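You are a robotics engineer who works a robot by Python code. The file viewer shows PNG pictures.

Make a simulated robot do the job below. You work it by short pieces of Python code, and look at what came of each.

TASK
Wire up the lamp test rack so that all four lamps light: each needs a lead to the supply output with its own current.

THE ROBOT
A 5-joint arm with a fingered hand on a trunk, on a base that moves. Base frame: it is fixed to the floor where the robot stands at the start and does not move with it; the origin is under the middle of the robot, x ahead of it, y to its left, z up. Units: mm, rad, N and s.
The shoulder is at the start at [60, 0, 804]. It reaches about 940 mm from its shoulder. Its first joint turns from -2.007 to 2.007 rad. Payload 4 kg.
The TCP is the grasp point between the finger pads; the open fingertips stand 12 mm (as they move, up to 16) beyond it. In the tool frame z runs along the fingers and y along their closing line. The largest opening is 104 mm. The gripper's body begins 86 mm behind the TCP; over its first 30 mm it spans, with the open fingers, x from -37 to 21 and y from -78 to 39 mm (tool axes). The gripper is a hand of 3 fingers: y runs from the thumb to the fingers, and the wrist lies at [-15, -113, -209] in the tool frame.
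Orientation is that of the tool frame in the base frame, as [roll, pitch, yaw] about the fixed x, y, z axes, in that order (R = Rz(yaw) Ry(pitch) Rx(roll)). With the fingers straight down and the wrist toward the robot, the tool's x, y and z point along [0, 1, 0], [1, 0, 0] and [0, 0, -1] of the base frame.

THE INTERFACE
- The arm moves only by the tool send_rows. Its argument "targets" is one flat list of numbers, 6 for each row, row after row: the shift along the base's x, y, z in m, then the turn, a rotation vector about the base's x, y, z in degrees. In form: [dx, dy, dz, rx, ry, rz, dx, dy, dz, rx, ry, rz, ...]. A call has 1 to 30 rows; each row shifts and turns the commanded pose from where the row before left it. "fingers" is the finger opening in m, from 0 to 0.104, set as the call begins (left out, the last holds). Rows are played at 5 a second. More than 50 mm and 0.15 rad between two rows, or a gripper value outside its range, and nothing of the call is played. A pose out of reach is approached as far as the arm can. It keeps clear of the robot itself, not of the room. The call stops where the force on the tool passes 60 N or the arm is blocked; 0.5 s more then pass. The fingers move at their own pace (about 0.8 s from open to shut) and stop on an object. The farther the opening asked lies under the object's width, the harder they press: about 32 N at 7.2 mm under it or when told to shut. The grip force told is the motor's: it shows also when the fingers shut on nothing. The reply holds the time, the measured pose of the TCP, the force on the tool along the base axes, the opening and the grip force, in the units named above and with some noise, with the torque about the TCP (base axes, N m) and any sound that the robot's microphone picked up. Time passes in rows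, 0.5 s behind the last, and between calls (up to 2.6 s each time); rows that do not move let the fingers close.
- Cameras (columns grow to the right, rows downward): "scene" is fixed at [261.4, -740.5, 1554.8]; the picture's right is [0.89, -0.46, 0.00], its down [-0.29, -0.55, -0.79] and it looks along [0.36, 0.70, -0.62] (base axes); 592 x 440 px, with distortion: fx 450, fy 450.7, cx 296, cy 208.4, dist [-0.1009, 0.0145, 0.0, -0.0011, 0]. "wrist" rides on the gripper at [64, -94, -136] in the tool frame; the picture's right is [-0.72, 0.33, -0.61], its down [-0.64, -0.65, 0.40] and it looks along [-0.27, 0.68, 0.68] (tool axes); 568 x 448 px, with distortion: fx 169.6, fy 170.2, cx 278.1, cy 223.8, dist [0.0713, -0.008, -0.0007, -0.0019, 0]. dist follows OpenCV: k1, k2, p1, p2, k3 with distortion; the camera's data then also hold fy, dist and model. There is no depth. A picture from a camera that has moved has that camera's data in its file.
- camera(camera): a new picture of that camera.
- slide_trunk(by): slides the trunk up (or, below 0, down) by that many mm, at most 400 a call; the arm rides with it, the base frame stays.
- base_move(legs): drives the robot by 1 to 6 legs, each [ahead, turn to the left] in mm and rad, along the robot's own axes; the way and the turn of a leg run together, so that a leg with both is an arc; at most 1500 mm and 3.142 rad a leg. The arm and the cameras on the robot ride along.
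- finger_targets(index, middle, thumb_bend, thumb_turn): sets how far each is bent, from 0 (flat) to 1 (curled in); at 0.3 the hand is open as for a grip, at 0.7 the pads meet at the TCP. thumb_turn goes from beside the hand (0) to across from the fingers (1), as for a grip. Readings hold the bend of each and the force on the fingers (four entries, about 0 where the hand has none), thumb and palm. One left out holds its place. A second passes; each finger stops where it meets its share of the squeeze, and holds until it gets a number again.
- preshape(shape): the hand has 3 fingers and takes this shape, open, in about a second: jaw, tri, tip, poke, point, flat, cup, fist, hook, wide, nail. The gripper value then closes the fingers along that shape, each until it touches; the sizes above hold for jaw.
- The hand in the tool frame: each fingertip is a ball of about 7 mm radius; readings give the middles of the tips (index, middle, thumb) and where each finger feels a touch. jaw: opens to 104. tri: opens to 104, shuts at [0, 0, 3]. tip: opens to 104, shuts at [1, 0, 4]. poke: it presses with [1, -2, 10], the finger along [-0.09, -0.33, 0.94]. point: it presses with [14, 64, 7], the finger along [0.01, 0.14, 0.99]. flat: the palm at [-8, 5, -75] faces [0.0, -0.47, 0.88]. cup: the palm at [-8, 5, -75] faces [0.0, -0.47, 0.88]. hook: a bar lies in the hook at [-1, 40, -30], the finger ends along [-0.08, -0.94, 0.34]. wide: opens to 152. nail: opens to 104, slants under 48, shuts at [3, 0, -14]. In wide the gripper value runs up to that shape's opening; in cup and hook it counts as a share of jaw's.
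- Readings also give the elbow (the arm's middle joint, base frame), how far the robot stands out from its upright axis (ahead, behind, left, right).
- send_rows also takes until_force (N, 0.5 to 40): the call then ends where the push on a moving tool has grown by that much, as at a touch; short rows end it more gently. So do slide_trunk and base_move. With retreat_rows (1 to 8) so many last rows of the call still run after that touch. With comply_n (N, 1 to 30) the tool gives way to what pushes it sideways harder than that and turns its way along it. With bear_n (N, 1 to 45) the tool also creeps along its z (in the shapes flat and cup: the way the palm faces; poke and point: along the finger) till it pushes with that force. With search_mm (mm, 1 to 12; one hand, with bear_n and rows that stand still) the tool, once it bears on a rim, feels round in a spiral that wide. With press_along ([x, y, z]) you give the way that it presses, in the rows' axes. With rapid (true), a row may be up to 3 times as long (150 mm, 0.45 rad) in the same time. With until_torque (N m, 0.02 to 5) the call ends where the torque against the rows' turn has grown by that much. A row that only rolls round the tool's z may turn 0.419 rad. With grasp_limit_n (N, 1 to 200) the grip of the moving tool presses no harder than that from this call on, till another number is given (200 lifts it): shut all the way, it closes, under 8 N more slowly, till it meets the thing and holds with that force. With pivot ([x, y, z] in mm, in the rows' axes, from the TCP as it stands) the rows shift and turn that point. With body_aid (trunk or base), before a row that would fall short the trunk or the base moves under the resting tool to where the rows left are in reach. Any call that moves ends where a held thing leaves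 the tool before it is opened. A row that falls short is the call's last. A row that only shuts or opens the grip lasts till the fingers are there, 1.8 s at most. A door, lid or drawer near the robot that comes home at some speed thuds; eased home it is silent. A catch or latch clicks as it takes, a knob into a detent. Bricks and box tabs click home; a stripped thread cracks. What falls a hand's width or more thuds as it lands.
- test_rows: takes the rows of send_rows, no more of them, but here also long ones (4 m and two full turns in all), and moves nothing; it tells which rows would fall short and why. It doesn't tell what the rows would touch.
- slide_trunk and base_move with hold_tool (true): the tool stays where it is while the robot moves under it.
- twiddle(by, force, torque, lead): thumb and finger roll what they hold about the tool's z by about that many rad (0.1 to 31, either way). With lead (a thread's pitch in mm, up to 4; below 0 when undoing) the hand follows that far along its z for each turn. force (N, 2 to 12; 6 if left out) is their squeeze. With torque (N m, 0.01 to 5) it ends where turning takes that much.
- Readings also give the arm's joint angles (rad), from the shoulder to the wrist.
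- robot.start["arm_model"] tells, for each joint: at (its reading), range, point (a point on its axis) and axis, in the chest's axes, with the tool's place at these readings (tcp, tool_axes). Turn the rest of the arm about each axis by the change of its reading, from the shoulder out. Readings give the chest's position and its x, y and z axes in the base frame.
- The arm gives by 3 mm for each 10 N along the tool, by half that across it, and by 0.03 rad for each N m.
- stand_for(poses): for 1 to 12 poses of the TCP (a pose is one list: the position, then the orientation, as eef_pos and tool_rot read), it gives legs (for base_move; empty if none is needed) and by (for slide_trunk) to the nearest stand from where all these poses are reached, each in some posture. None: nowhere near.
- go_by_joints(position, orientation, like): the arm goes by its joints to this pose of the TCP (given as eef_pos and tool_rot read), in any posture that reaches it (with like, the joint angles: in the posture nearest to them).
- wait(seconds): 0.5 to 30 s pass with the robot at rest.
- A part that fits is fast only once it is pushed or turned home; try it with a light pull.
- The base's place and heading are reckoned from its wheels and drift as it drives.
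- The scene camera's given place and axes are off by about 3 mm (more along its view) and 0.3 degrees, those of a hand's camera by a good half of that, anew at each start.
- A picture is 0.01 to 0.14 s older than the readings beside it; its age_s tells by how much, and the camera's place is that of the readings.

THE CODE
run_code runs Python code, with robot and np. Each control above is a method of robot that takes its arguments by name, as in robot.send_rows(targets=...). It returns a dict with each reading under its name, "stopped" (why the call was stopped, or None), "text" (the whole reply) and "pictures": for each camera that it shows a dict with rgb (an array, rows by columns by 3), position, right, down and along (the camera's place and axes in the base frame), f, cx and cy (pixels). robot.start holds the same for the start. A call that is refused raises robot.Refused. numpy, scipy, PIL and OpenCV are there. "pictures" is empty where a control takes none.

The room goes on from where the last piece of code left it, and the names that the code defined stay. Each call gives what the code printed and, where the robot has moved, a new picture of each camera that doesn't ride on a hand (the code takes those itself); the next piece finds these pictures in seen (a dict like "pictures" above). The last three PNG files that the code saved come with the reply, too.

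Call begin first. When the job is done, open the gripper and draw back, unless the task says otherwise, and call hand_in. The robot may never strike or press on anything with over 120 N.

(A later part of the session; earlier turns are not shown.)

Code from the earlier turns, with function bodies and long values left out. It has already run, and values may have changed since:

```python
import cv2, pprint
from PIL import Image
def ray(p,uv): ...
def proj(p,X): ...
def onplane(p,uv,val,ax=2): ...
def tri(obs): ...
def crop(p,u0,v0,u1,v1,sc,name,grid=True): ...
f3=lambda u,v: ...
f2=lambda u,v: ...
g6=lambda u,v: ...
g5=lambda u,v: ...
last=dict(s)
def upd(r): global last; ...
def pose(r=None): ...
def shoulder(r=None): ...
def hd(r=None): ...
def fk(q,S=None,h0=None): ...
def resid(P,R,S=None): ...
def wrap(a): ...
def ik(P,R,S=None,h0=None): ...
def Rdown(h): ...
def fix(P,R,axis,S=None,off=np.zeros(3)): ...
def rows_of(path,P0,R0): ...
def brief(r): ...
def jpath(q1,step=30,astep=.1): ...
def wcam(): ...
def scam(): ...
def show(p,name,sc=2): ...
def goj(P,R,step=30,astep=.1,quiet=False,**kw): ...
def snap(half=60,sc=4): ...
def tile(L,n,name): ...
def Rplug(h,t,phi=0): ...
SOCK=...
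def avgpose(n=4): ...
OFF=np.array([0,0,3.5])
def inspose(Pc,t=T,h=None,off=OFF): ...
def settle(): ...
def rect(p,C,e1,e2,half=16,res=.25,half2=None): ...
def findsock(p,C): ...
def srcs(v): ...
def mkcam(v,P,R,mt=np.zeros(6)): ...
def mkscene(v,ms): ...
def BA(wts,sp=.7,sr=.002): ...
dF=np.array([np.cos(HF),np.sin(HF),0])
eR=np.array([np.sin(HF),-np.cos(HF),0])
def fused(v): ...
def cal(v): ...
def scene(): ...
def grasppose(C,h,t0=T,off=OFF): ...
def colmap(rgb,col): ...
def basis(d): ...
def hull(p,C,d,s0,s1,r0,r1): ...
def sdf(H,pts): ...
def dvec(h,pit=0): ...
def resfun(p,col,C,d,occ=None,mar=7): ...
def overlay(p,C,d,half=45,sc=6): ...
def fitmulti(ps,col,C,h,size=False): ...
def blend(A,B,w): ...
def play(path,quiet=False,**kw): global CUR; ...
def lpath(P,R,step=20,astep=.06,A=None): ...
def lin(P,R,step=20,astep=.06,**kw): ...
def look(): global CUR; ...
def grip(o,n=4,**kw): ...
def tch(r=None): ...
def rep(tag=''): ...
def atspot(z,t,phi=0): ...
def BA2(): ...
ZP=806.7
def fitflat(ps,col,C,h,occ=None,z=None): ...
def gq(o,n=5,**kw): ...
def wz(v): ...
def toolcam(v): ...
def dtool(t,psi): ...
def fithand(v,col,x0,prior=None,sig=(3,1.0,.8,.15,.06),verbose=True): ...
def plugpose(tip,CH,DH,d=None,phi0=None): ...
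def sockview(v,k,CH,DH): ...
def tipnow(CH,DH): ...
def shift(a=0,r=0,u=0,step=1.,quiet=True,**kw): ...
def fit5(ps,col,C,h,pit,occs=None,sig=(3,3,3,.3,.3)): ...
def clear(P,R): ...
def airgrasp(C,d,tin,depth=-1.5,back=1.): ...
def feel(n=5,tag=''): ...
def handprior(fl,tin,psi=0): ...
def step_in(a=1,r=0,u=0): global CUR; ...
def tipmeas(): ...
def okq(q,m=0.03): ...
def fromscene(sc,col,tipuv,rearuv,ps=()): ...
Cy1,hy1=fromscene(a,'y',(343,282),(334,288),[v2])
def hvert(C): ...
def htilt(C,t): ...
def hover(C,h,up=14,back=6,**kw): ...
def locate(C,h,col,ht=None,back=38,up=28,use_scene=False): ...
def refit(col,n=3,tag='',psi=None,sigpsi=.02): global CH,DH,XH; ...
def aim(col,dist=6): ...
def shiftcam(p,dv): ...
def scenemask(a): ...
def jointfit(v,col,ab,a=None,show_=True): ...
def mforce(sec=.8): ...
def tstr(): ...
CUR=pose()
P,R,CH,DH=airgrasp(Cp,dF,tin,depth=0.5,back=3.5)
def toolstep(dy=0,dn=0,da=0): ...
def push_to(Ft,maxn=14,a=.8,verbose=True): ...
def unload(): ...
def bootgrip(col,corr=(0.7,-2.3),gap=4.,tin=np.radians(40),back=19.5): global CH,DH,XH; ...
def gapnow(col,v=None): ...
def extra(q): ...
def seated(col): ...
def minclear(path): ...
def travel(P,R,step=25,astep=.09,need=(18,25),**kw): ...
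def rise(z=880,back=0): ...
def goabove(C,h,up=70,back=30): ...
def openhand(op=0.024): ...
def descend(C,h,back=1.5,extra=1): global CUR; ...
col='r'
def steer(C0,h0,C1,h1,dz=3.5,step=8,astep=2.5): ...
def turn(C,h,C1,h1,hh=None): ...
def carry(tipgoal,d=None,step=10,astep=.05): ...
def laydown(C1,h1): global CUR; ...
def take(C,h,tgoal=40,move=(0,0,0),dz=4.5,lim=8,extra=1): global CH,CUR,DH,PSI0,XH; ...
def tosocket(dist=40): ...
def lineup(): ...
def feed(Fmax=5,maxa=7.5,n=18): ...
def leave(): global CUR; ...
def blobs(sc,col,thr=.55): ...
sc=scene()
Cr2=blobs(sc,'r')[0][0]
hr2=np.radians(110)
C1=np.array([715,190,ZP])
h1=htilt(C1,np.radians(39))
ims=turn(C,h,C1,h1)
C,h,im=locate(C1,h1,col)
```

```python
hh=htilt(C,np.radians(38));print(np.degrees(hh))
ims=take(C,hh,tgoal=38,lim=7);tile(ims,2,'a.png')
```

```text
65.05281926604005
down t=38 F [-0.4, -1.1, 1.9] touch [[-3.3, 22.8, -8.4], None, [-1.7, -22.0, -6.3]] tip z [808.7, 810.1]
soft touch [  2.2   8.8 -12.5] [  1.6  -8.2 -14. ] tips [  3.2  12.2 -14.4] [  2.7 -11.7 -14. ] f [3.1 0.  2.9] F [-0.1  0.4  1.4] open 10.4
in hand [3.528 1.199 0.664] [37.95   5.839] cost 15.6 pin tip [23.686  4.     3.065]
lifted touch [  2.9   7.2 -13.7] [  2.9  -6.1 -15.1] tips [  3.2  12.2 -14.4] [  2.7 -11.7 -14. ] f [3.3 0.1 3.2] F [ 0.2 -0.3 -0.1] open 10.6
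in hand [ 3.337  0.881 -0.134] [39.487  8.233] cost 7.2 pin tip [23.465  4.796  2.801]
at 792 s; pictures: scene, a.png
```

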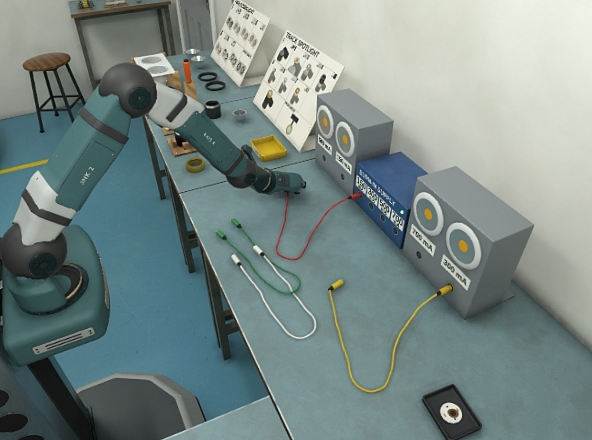

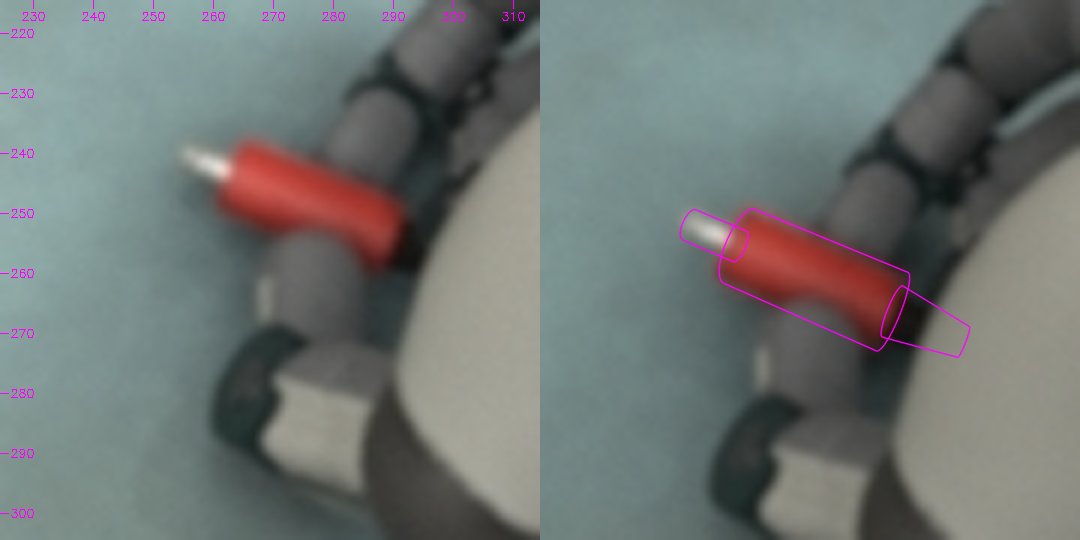

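```python
gq(0.004,5,grasp_limit_n=11);feel(1,'4mm')
gq(0.0,5,grasp_limit_n=11);feel(1,'0')
gq(0.0,5,grasp_limit_n=20);feel(1,'20')
if last['finger forces'][0]>13: gq(0.0,4,grasp_limit_n=11)
v=refit(col,tag='now',psi=np.radians(4),sigpsi=.04);Image.fromarray(overlay(toolcam(v),CH,DH,35,8)).save('a.png')
```

```text
4mm touch [  2.3   7.  -14. ] [  3.1  -5.8 -14.6] tips [  3.2  12.2 -14.4] [  2.7 -11.7 -14. ] f [3.4 0.1 3.4] F [ 0.  -0.4 -0.9] open 10.3
0 touch [  3.4   6.9 -14.1] [  2.6  -6.1 -14.8] tips [  3.2  12.2 -14.4] [  2.7 -11.7 -14. ] f [3.3 0.1 3.4] F [-0.3 -0.2  0.5] open 10.3
20 touch [  2.9   6.8 -13.8] [  3.   -5.8 -15.6] tips [  3.2  12.2 -14.4] [  3.  -11.1 -14.6] f [7.  0.  7.1] F [-0.3 -0.9 -0.4] open 9.9
now touch [  2.8   6.9 -14. ] [  3.5  -6.  -15.9] tips [  3.2  12.2 -14.4] [  3.  -11.1 -14.6] f [7.1 0.1 7.1] F [-0.4  0.6 -0.1] open 9.9
in hand [ 2.976  0.877 -1.104] [38.132  6.891] cost 11.3 pin tip [24.248  4.114  1.368]
at 799 s; pictures: scene, a.png
```

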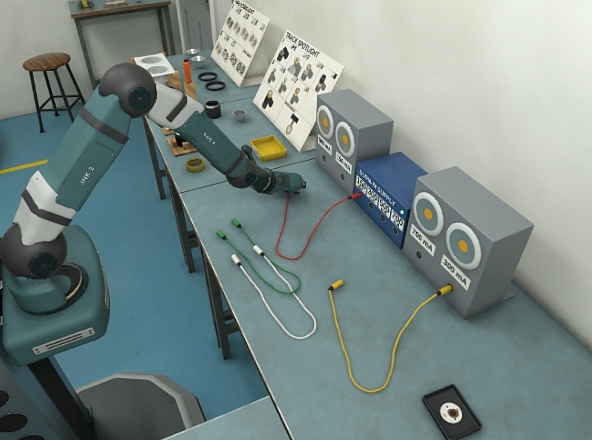

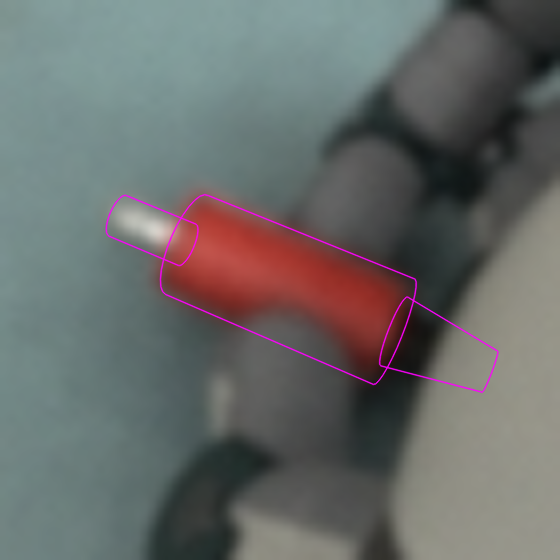

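```python
LIM=20
def squeeze(N):
    global LIM
    for i in range(3):
        f=np.mean([upd(robot.wait(seconds=.5))['finger forces'][j] for j in (0,4)])
        if f<.5: print('no hold');return
        if abs(f-N)<.15*N: break
        LIM=float(np.clip(LIM*np.clip(N/f,.5,1.6),3,60));gq(0.0,4,grasp_limit_n=LIM)
    print('squeeze',last['finger forces'],'limit',round(LIM,1))
squeeze(9)
PSI0=np.radians(4.5);k='L150'
tosocket(50);v=refit(col,tag='near',sigpsi=.04)
def lineup(near=6):
    out=aim(col,20)
    if out is None: return None
    P,R=plugpose(SOCK[k]+10*dF,CH,DH);print('at home:',clear(P,R))
    if k[0]!='S' and minclear([(P,R)])[1]<0: print('too upright');return None
    out=aim(col,near)
    if out is None: return None
    v,e,ab=out;a=scene();P,R=CUR
    tile([cv2.resize(sockview(v,k,CH,DH),(720,720)),overlay(a,P+R@CH,R@DH,30,12)],2,'a.png');return v,e,ab
out=lineup()
```

```text
squeeze [9.6, 0.0, 0.0, 0.0, 9.7, 0.0] limit 27.7
carry 34 (12, 67)
near touch [  5.2   7.  -14.4] [  3.9  -5.9 -14.4] tips [  4.1  11.  -13.4] [  4.6 -11.5 -15.2] f [10.3  0.1 10.2] F [-0.2  0.2 -0.4] open 9.0
in hand [ 4.307  0.633 -1.058] [36.07   8.123] cost 15.5 pin tip [25.774  4.633  1.344]
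aim touch [  5.    7.2 -13.2] [  4.   -6.  -15.2] tips [  4.1  11.  -13.4] [  4.6 -11.5 -15.2] f [10.3  0.1 10.2] F [-0.1  0.4 -0.3] open 9.0
in hand [ 4.36   0.561 -1.194] [33.046  5.894] cost 17.6 pin tip [26.798  3.473  0.082]
tip [-20.3   1.4   2. ] socket seen off by right 0.2 down 0.6 (0.65) | dir [0.9 3.6] bench mPIP:13 iDIP:16 iPIP:16 | face itip:38 iDIP:39 ttip:42
at home: bench mPIP:15 iDIP:16 iPIP:17 | face itip:9 iDIP:9 ttip:12
aim touch [  5.2   7.  -14. ] [  4.   -5.8 -15. ] tips [  4.1  11.  -13.4] [  4.6 -11.5 -15.2] f [10.3  0.  10.1] F [0.3 0.4 0.1] open 9.0
in hand [ 4.396  0.528 -1.206] [32.189  5.948] cost 20.3 pin tip [27.044  3.47  -0.275]
tip [-6.4  0.  -0.2] socket seen off by right 0.1 down 1.4 (0.66) | dir [0.8 0.6] bench mPIP:14 iDIP:15 iPIP:16 | face itip:25 iDIP:26 ttip:28
at 820 s; pictures: scene, a.png
```

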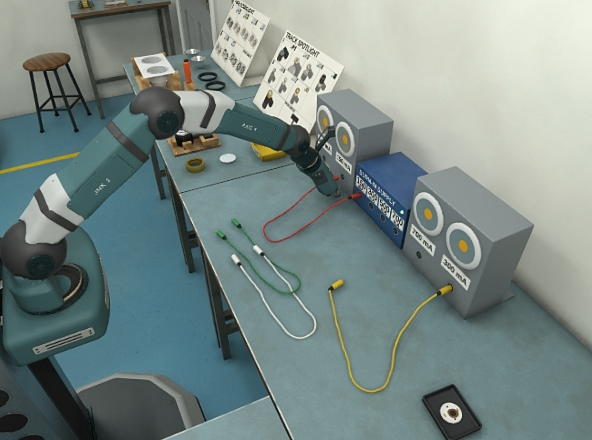

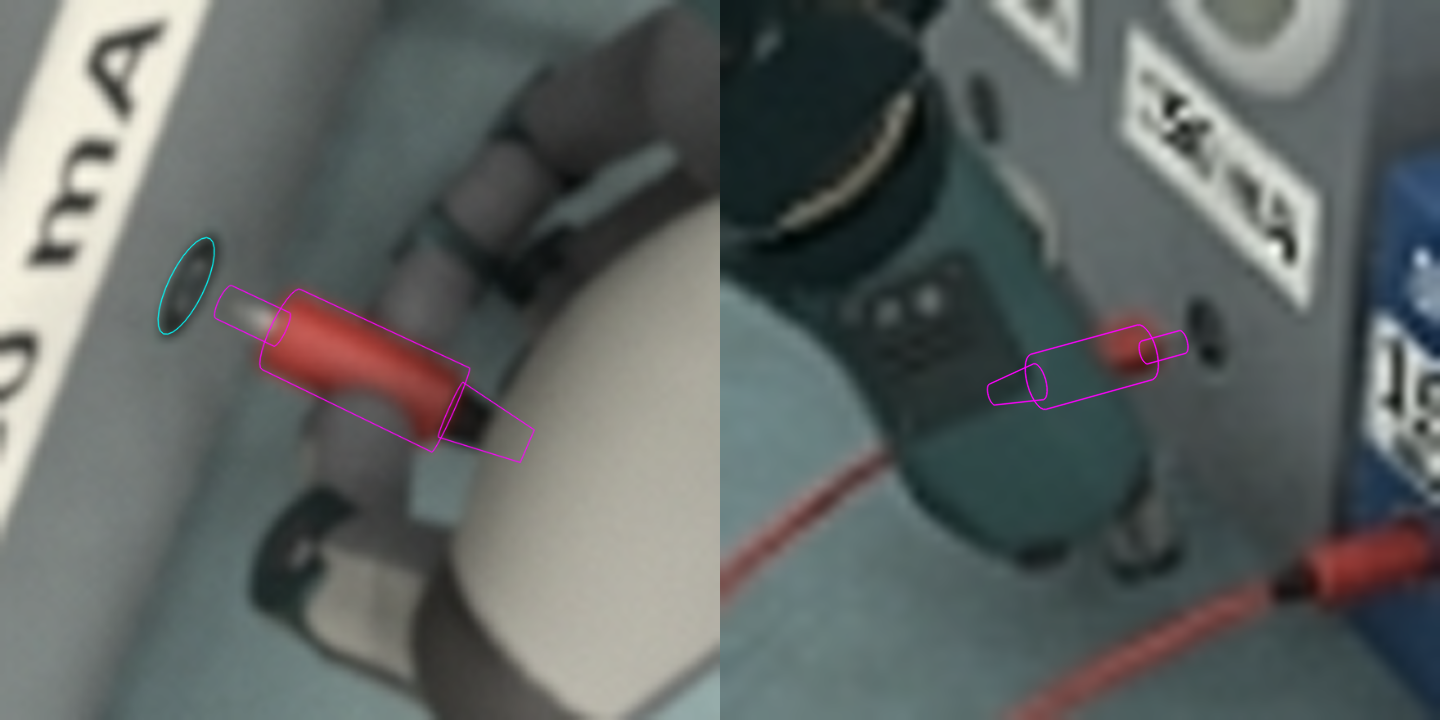

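```python
def feed(Fmax=5,maxa=7.5,n=18):
    F=mforce(.6);snap=False;log=[]
    for i in range(n):
        lat=np.clip(F[1:]*.35,-.5,.5) if np.linalg.norm(F)>1.5 else (0,0)
        q=step_in(a=1.,r=lat[0],u=lat[1]);F=mforce(.7);ex=extra(q)+extra(last)
        if tipnow(CH,DH)[0]>-1.5: print(tipnow(CH,DH).round(1),tipmeas().round(1),F.round(1),ex or '')
        if any('snap' in l for l in ex): snap=True;break
        if q['stopped'] or np.linalg.norm(F)>Fmax or tipnow(CH,DH)[0]>maxa: break
    return F,snap
def peek(name='a.png'):
    v=look();a=scene();P,R=CUR
    tile([cv2.resize(sockview(v,k,CH,DH),(720,720)),overlay(a,P+R@CH,R@DH,30,12)],2,name);return v
v,e,ab=out;step_in(a=2,r=ab[0]-e[1],u=-2.3-e[2])
F,snap=feed();v=peek()
```

```text
[-1.4  0.1 -2.3] [-0.5  1.1 -1.9] [0.3 0.5 0.5] 
[-0.4  0.1 -2.3] [ 0.5 -0.9 -2.6] [ 0.1 -0.  -0.2] 
[ 0.6  0.1 -2.3] [ 1.2  0.1 -2.7] [-0.1  0.2 -1.2] 
[ 1.6  0.1 -2.3] [ 1.1  0.4 -2.1] [-1.5 -0.6 -0.7] 
[ 2.6 -0.1 -2.5] [ 2.4 -1.1 -3.2] [-1.8  0.5 -1.9] 
[ 3.6  0.  -3. ] [ 3.5 -0.4 -3. ] [-2.2  0.7 -0.6] 
[ 4.6  0.3 -3.3] [ 3.7 -0.4 -3.2] [-4.   0.5  0.3] 
[ 5.6  0.4 -3.1] [ 4.9  0.3 -3. ] [-5.3 -1.2  0.3]
at 835 s; pictures: scene, a.png
```

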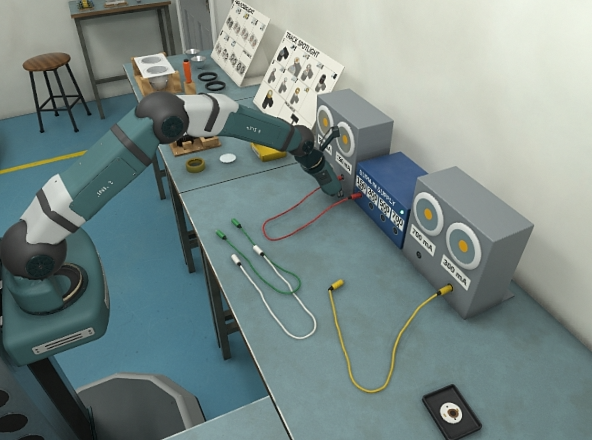

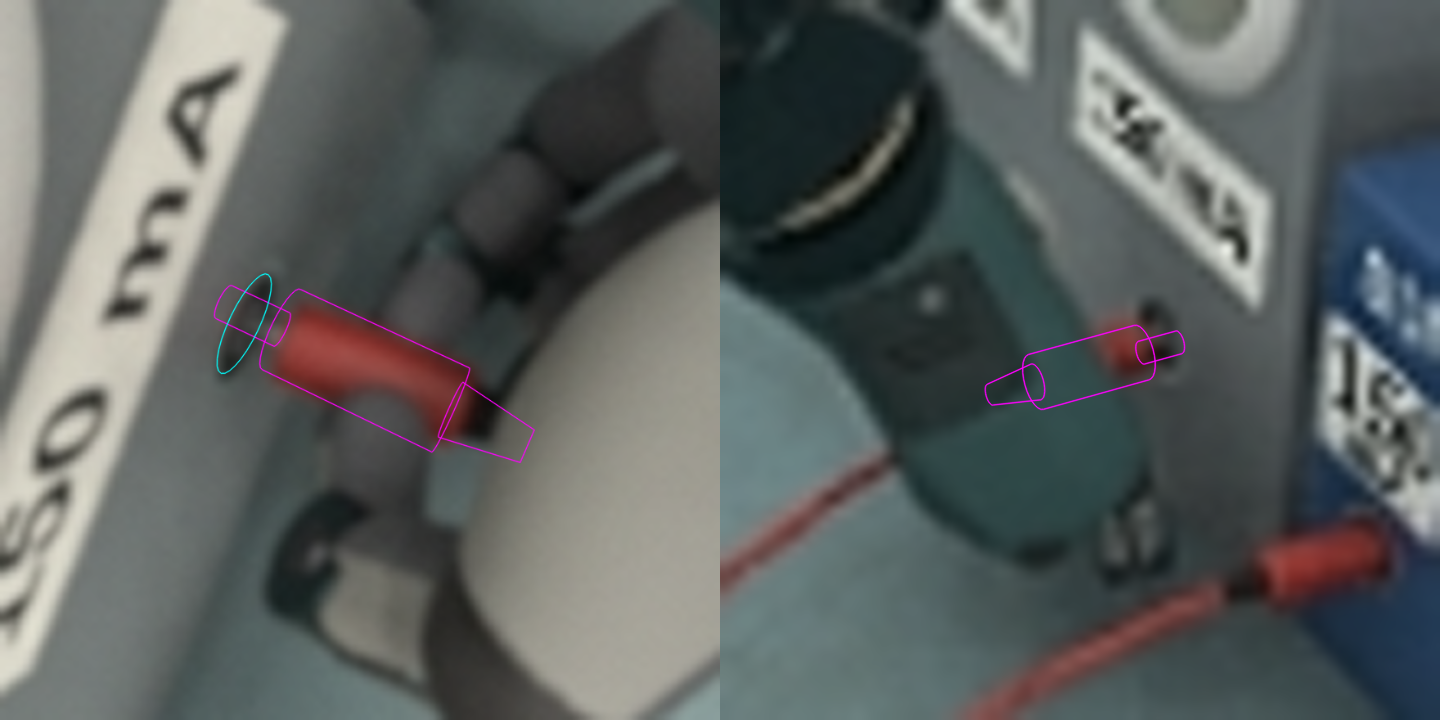

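```python
F,snap=feed(Fmax=7,maxa=9,n=2)
squeeze(16)
F,snap=feed(Fmax=14,maxa=18,n=12);print(snap,last['finger forces'],tstr());v=peek()
```

```text
[ 6.3  0.5 -3.2] [ 6.3  0.5 -3.1] [-7.1 -0.  -1.1] 
squeeze [14.9, 0.0, 0.0, 0.0, 16.3, 0.0] limit 18.3
[ 7.3  0.4 -2.8] [ 7.3 -0.8 -0.5] [-5.7  0.4  0.5] 
[ 8.3  0.5 -2.7] [ 8.3 -0.3 -0.1] [-7.5 -0.9  0.9] 
[ 9.3  0.2 -2.4] [ 8.9 -0.4  0.2] [-8.6  0.3  0. ] 
[10.3  0.3 -2.4] [ 8.2 -1.  -1.1] [-9.7  0.4 -0.3] 
[11.3  0.4 -2.5] [10.2  0.5 -1.3] [-11.2  -0.9   0.1] 
[12.3  0.1 -2.4] [10.5  0.4 -3.3] [-10.4   0.5   0.3] 
[13.3  0.3 -2.3] [10.8  0.4 -3.4] [-12.1  -0.   -0.3] 
[14.3  0.3 -2.4] [13.3  0.6 -1.7] [-7.9  0.  -0.1] ['heard: snap']
True [15.7, 0.1, 0.0, 0.1, 16.6, 0.0] [[4.0, 7.6, -14.3], None, [3.8, -6.9, -15.9]]
at 851 s; pictures: scene, a.png
```

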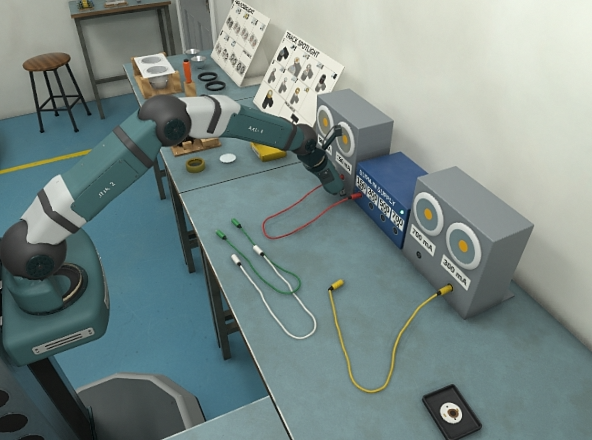

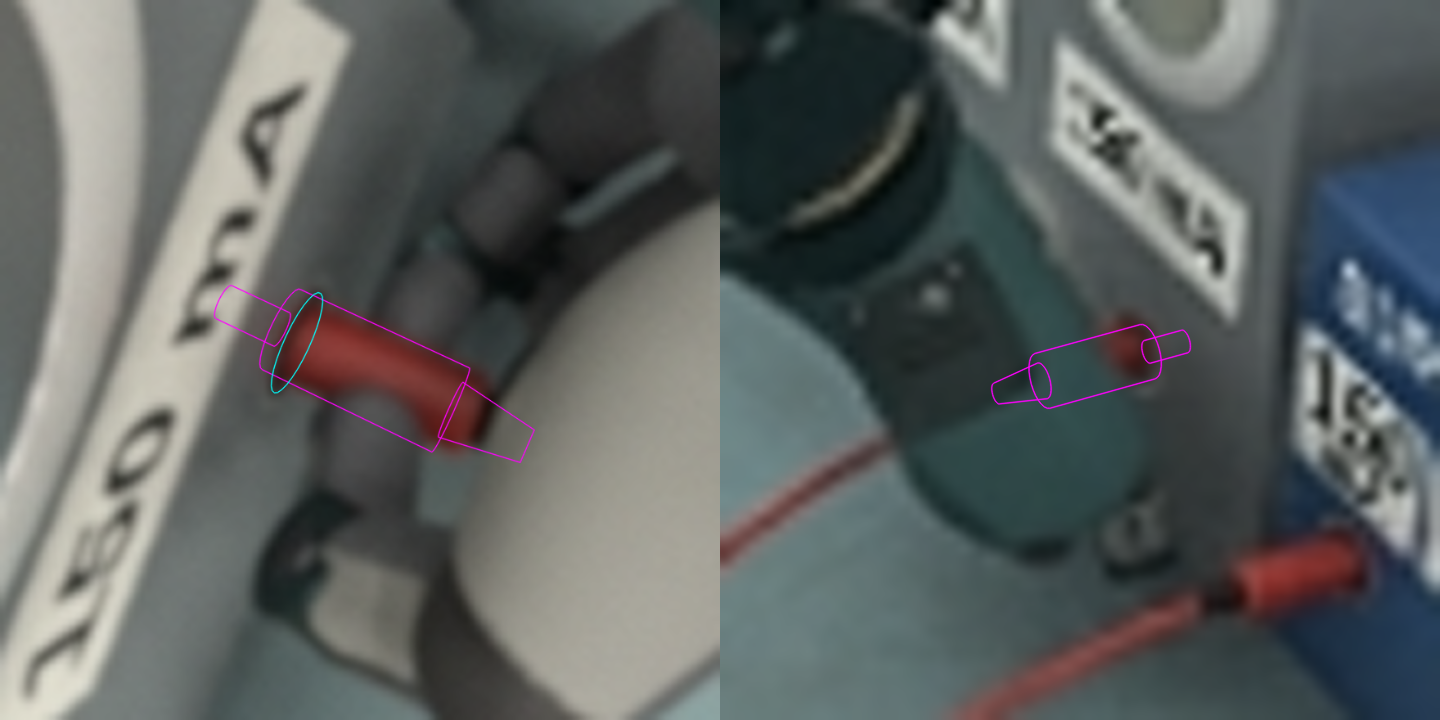

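```python
F,snap=feed(Fmax=14,maxa=20,n=5);v=look();a=scene()
tile([crop(v,130,150,330,350,3,None),crop(a,300,90,400,190,6,None)],2,'a.png')
```

```text
[14.6  0.4 -2.1] [13.3  0.6 -1.7] [-9.7 -0.4  0.2] 
[15.6  0.3 -2. ] [14.   0.3 -2.9] [-10.7  -1.8   0.8] 
[16.6 -0.2 -1.7] [14.5  0.4 -2.8] [-14.1  -2.7  -0.2]
at 856 s; pictures: scene, a.png
```

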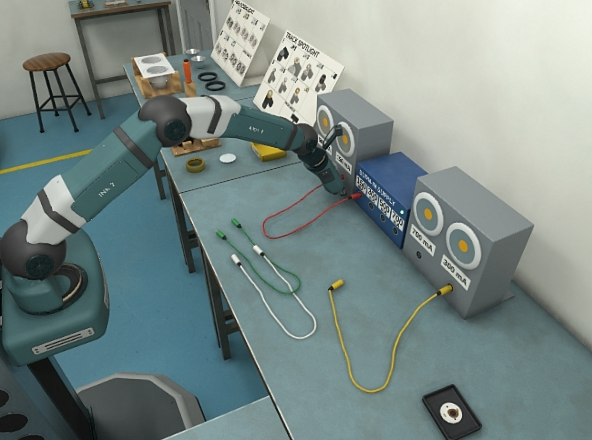

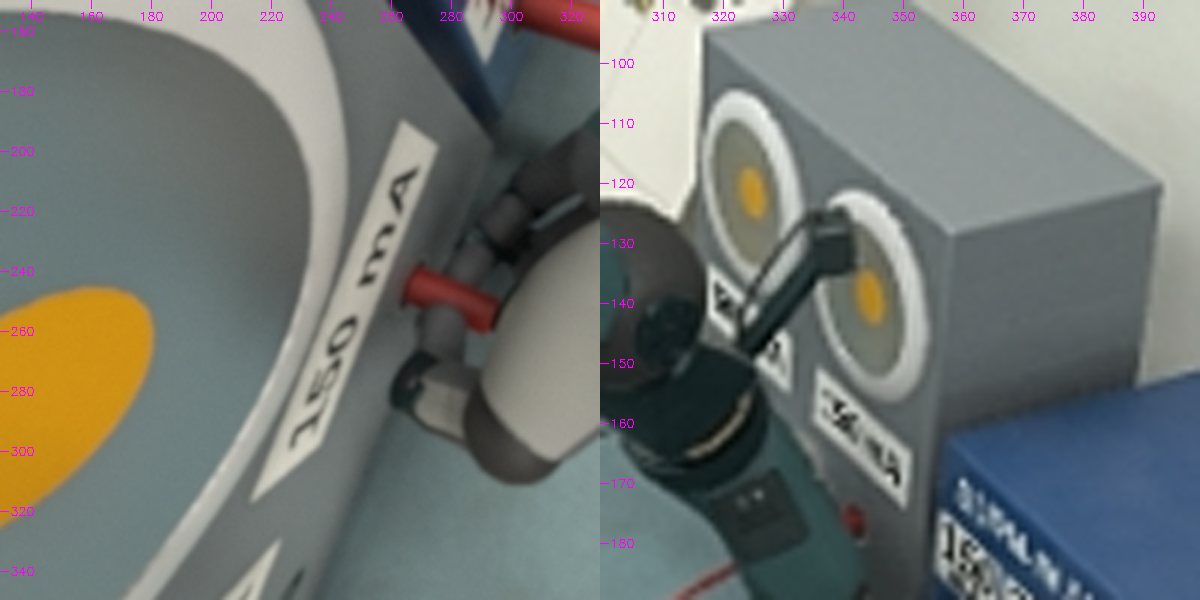

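```python
unload();leave()
v=look();a=scene()
def side(v,kk,sc=1): return rect(v,SOCK[kk]-15*dF,-dF,eR,half=30,res=.12,half2=16)
ims=[side(v,'L150'),side(v,'S150')]
tile(ims,2,'a.png');crop(a,300,90,420,220,8,'b.png')
```

```text
unloaded [-0.2  0.9  0.3]
at 867 s; pictures: scene, a.png, b.png
```

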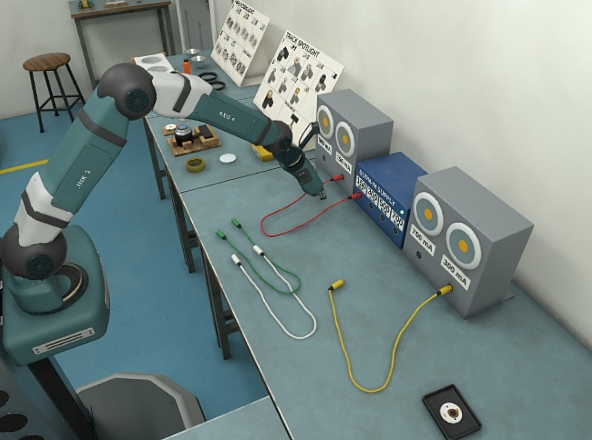

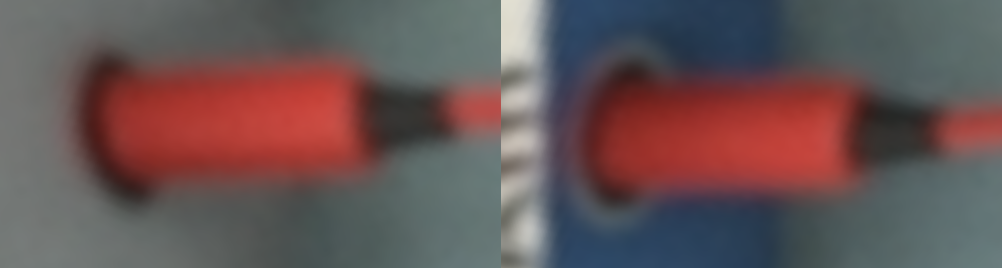

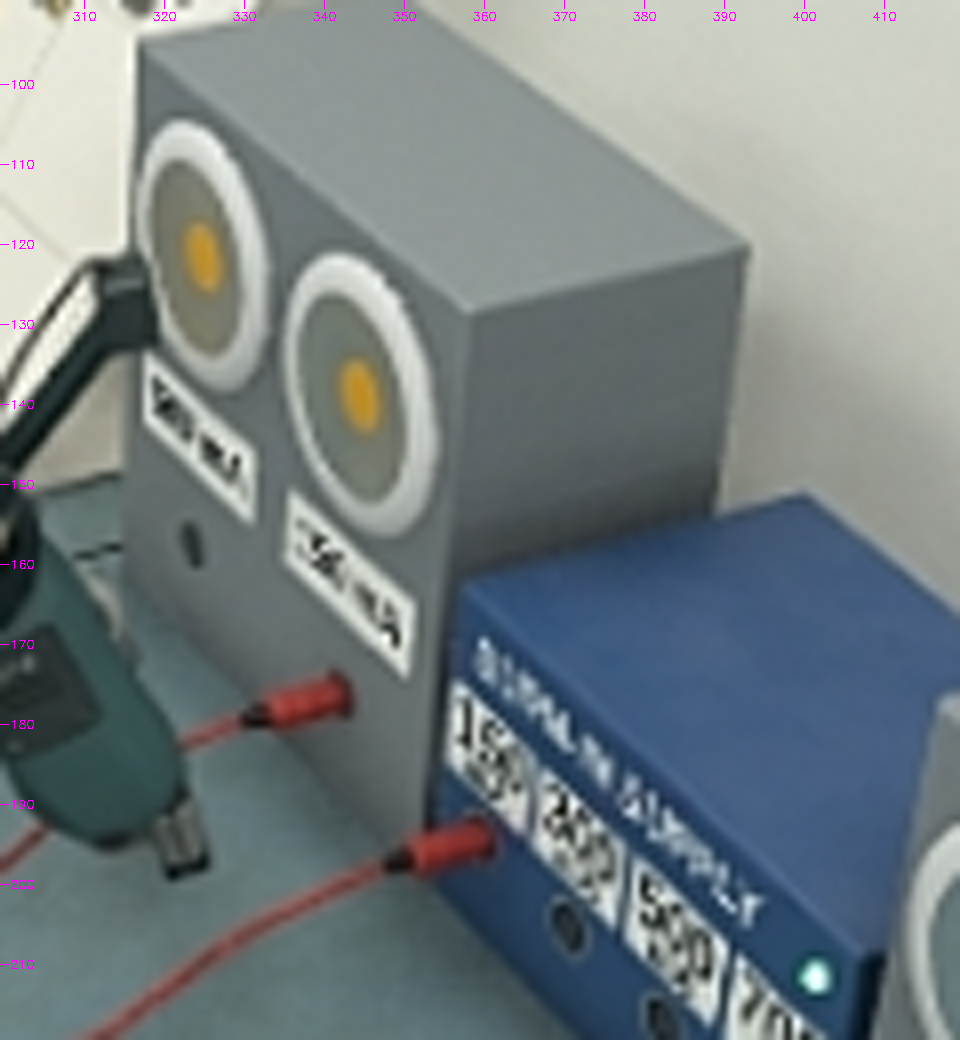

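```python
def overview(kk,dist=62,up=45):
    P,R=inspose(SOCK[kk]-dist*dF+[0,0,up],t=np.radians(30),off=OFF);travel(P,R,need=(15,12));return look()
rise(885);vs={}
for kk in ('L150','S150','R300'): vs[kk]=overview(kk)
ims=[]
for kk,v in vs.items():
    im=rect(v,SOCK[kk]-15*dF,-dF,eR,half=30,res=.07,half2=14)
    for dd in (0,28): x_=int((15+dd)/.07);cv2.line(im,(x_,0),(x_,40),(255,0,255),1);cv2.line(im,(x_,360),(x_,400),(255,0,255),1)
    ims.append(im);print(kk,(v['position']-SOCK[kk]))
tile(ims,1,'a.png');show(vs['S150'],'b.png')
```

```text
L150 [-71.03  -29.695 208.04 ]
S150 [-69.58  -20.26  208.735]
R300 [-67.205  21.223 210.244]
at 876 s; pictures: scene, a.png, b.png
```

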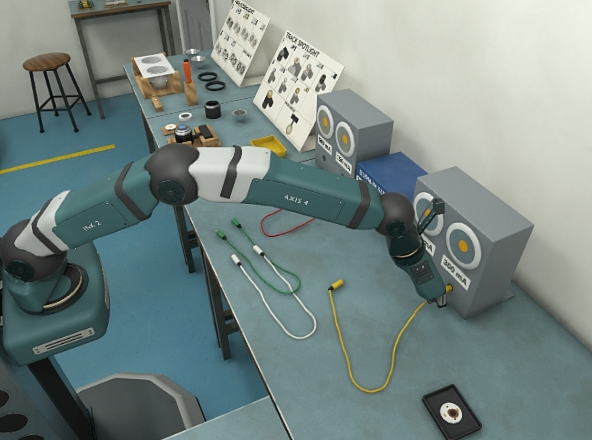

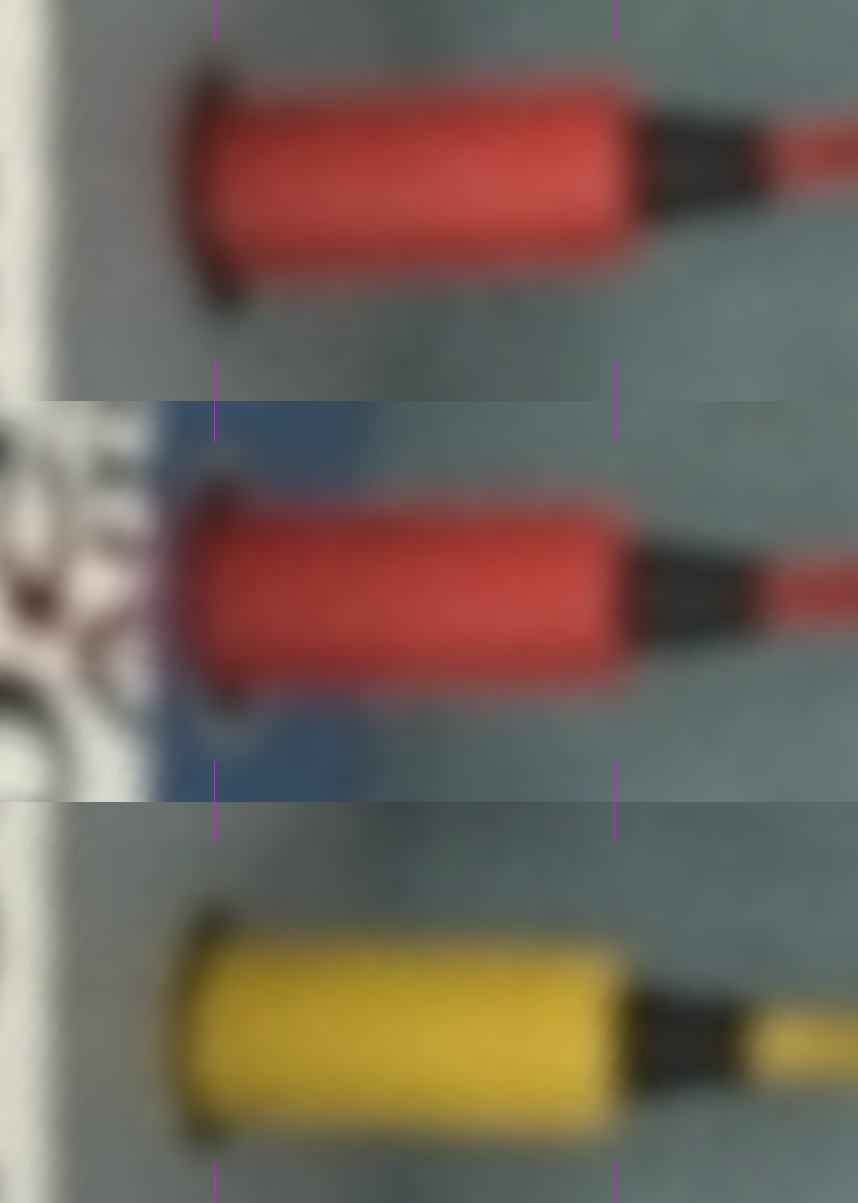

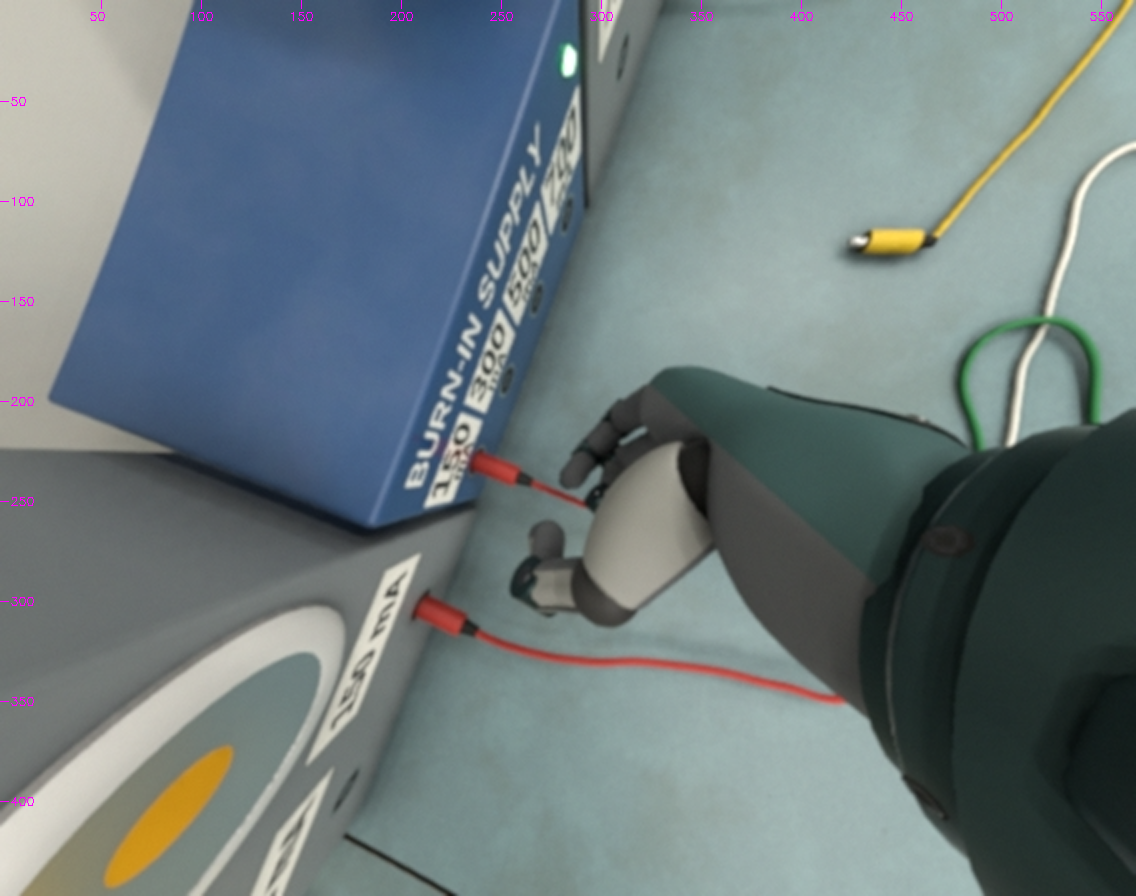

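```python
col='y';k='S300'
C=Cy1.copy();hh=htilt(C,np.radians(38));print(np.degrees(hh))
goabove(C,hh);C,h,im=locate(C,hy1,col,ht=hh)
C1=np.array([735,-75,ZP]);h1=htilt(C1,np.radians(37));print(np.degrees(h1))
ims=turn(C,h,C1,h1,hh=hh)
C,h,im=locate(C1,h1,col);ims.append(im);tile(ims,3,'a.png');print(np.degrees(grasppose(C,h)[2]))
```

```text
29.207509023010797
plug [ 652.498 -181.04   806.7  ] 11.3
41.98663684738213
down t=39 F [0.0, 0.3, 1.5] touch [[-3.8, 22.7, -8.5], None, None] tip z [807.8, 809.2]
soft touch [  4.2   6.2 -12. ] [  0.9  -7.  -14.6] tips [  2.9  10.7 -13.1] [  3.1 -14.4 -15.1] f [3.1 0.  2.9] F [-0.3  0.7  0.8] open 8.6
turned 17 touch [  2.5   5.1 -12.6] [  1.   -7.9 -14.6] tips [  2.9  10.7 -13.1] [  3.1 -14.4 -15.1] f [2.6 0.  2.5] F [-1.1 -0.1  0. ] open 8.5
plug [733.205 -74.698 806.7  ] 54.9
21.49616261357803
at 904 s; pictures: scene, a.png
```

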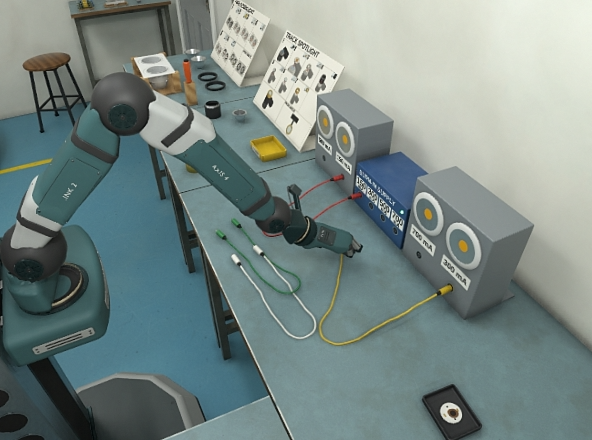

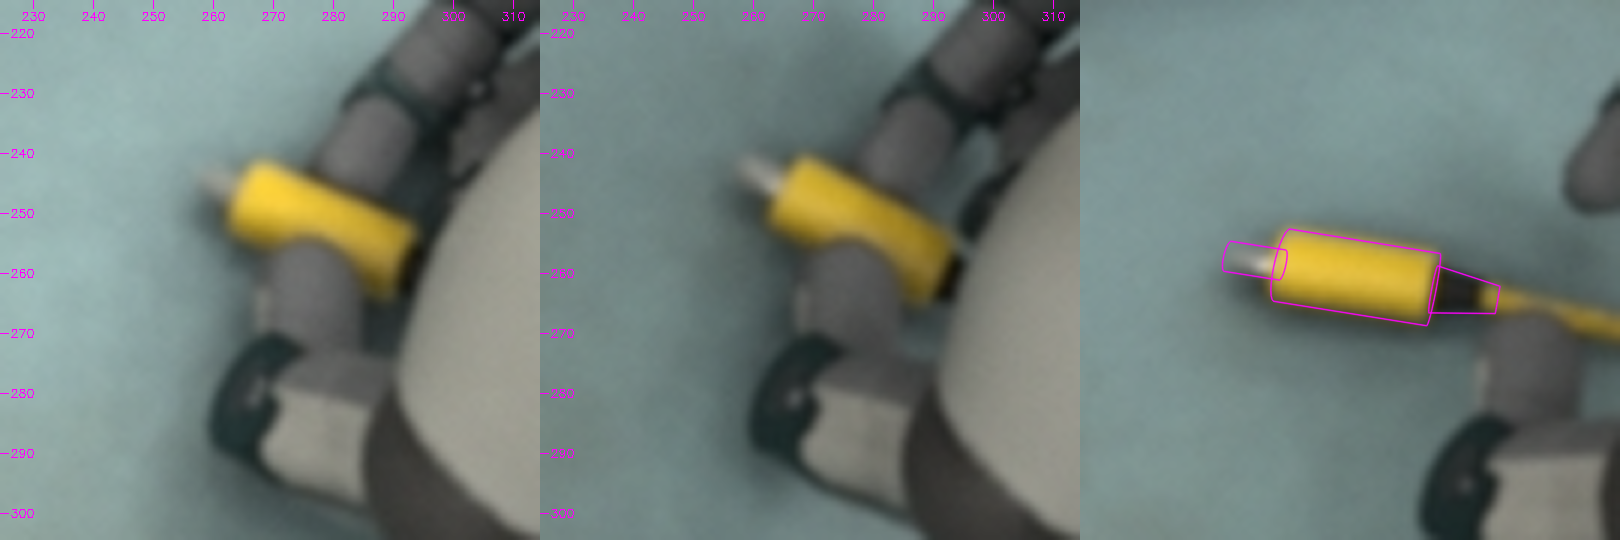

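```python
ims=take(C,h,tgoal=42,dz=4.);LIM=11;squeeze(9);tile(ims,3,'b.png')
tosocket(50);v=refit(col,tag='near',sigpsi=.04)
out=lineup()
```

```text
down t=21 F [-0.2, 0.5, 2.5] touch [[-2.1, 16.2, -8.1], None, [-1.8, -21.8, -7.5]] tip z [807.2, 808.3]
soft touch [  2.2   7.  -13.2] [  1.9  -8.  -15. ] tips [  4.3   9.9 -13.5] [  2.9 -12.7 -15.6] f [7.9 0.  6.5] F [-0.2 -0.4  1.7] open 7.9
in hand [ 0.409 -0.136  0.371] [21.268  4.572] cost 9.2 pin tip [25.039  1.81  -5.128]
tipped touch [  3.1   5.5 -13.7] [  2.1  -7.2 -15.2] tips [  2.6  10.3 -12.7] [  2.2 -13.7 -15.5] f [3.7 0.1 3.6] F [0.1 0.2 0.2] open 9.0
in hand [ 0.47  -0.616 -0.329] [29.852  4.688] cost 7.2 pin tip [23.816  1.384 -2.445]
lifted touch [  2.9   5.4 -14.4] [  1.7  -7.9 -14.5] tips [  3.3  10.1 -12.6] [  2.  -13.9 -14.7] f [4.4 0.  4.4] F [0.3 0.1 0.4] open 7.4
in hand [-0.097 -1.292 -0.37 ] [29.352  4.5  ] cost 5.4 pin tip [23.451  0.583 -2.942]
squeeze [7.7, 0.1, 0.0, 0.0, 7.6, 0.1] limit 17.6
carry 21 (16, 64)
near touch [  2.6   5.1 -13.8] [  3.4  -6.7 -14.6] tips [  2.5  10.4 -13.9] [  1.5 -12.8 -16.3] f [7.8 0.  7.6] F [-0.  -0.2  0.2] open 7.5
in hand [ 0.16  -0.755 -0.374] [26.363  3.768] cost 8.6 pin tip [24.267  0.832 -3.93 ]
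aim touch [  2.8   5.1 -13.5] [  2.8  -8.2 -14.5] tips [  3.1   8.8 -12.8] [  3.7 -13.5 -15.1] f [7.6 0.  7.5] F [0.2 0.1 0.2] open 6.4
in hand [ 0.584 -1.702  0.081] [23.238  4.416] cost 9.7 pin tip [24.99   0.191 -4.554]
tip [-19.8   0.3   1.6] socket seen off by right 0.3 down 1.4 (0.61) | dir [2.6 2.2] bench iDIP:20 mPIP:21 iPIP:25 | face cam:29 itip:35 iDIP:36
at home: bench iDIP:20 mPIP:22 iPIP:26 | face cam:-8 itip:5 iDIP:5
aim touch [  3.3   5.1 -14.1] [  2.6  -8.2 -15. ] tips [  3.1   8.8 -12.8] [  3.7 -13.5 -15.1] f [7.9 0.  7.8] F [-0.1  0.7 -0.7] open 6.4
in hand [ 0.704 -1.63   0.435] [21.969  4.384] cost 9.1 pin tip [25.18   0.259 -4.681]
tip [-5.6 -0.4  0.6] socket seen off by right 0.9 down 0.2 (0.52) | dir [0.7 0.9] bench iDIP:21 mPIP:23 iPIP:27 | face cam:8 itip:21 iDIP:21
at 944 s; pictures: scene, b.png, a.png
```

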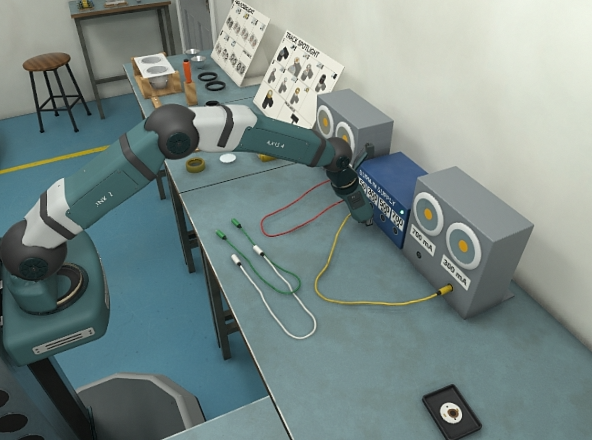

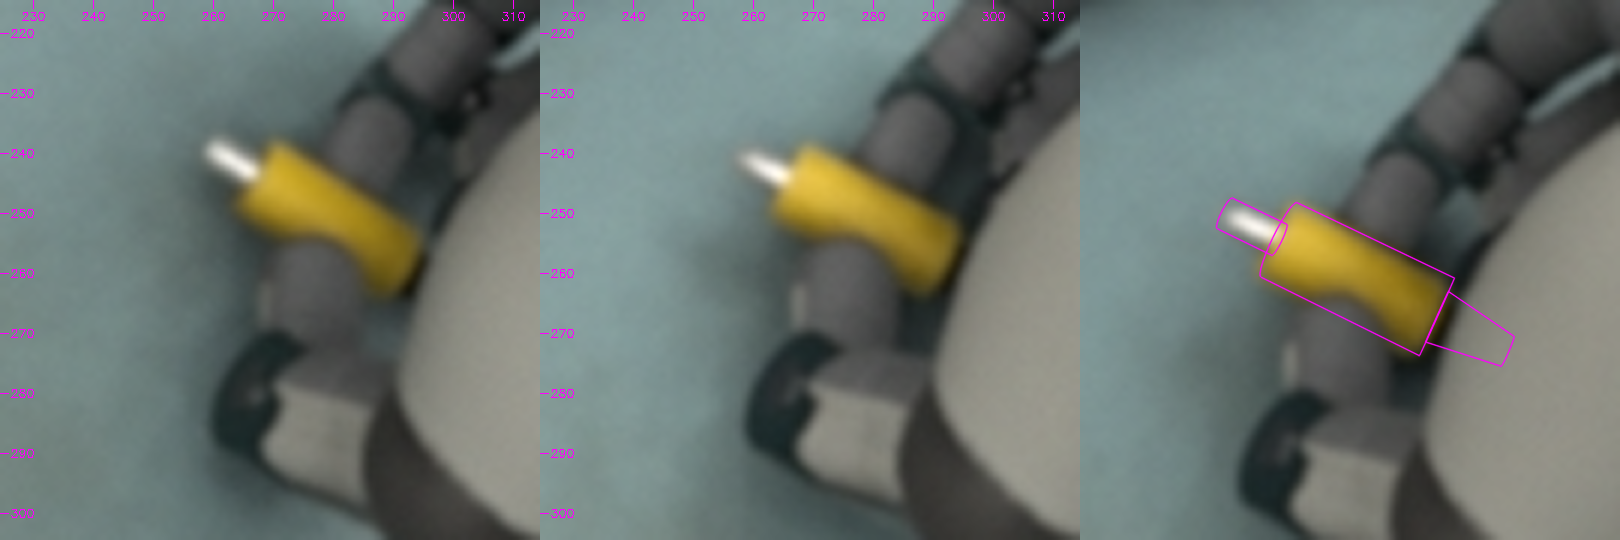

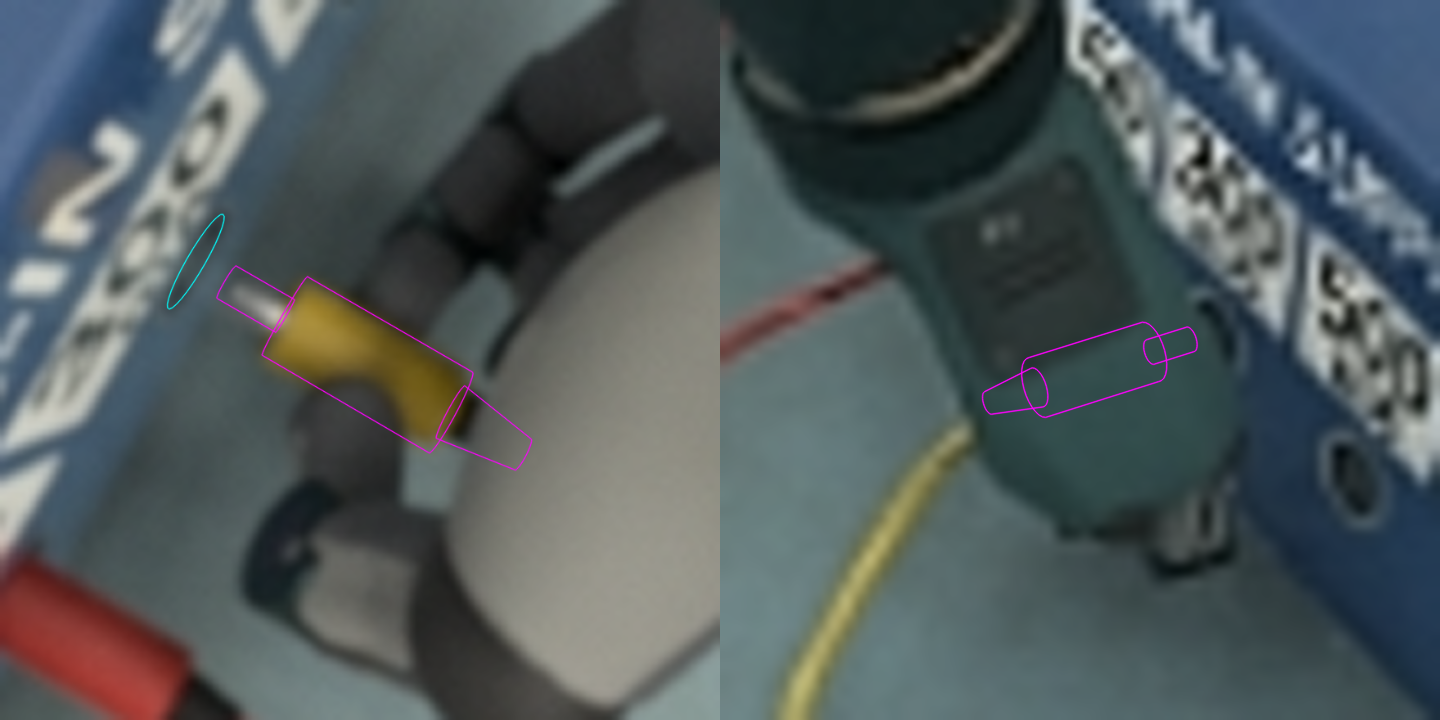

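```python
v,e,ab=out;step_in(a=2,r=.6-e[1],u=-2.3-e[2])
F,snap=feed();print(tipmeas());v=peek()
```

```text
[-0.6  0.6 -2.3] [ 1.4  0.9 -2.4] [ 0.7 -0.1  0.5] 
[ 0.4  0.6 -2.3] [ 1.5 -0.2 -3.1] [-0.6  0.1 -0.8] 
[ 1.4  0.6 -2.3] [ 1.   1.3 -2.9] [-0.8 -0.3 -1.2] 
[ 2.4  0.6 -2.3] [ 2.4 -0.2 -2.1] [-2.5  0.7 -0.4] 
[ 3.4  0.8 -2.4] [ 2.9  1.3 -2. ] [-3.1 -0.2 -1.4] 
[ 4.4  0.8 -2.9] [ 4.8  1.4 -3.6] [-4.3 -0.6 -1.6] 
[ 5.4  0.6 -3.4] [ 5.3  1.4 -4.2] [-5.6 -1.6 -0.2] 
[ 5.327  1.378 -4.172]
at 957 s; pictures: scene, a.png
```

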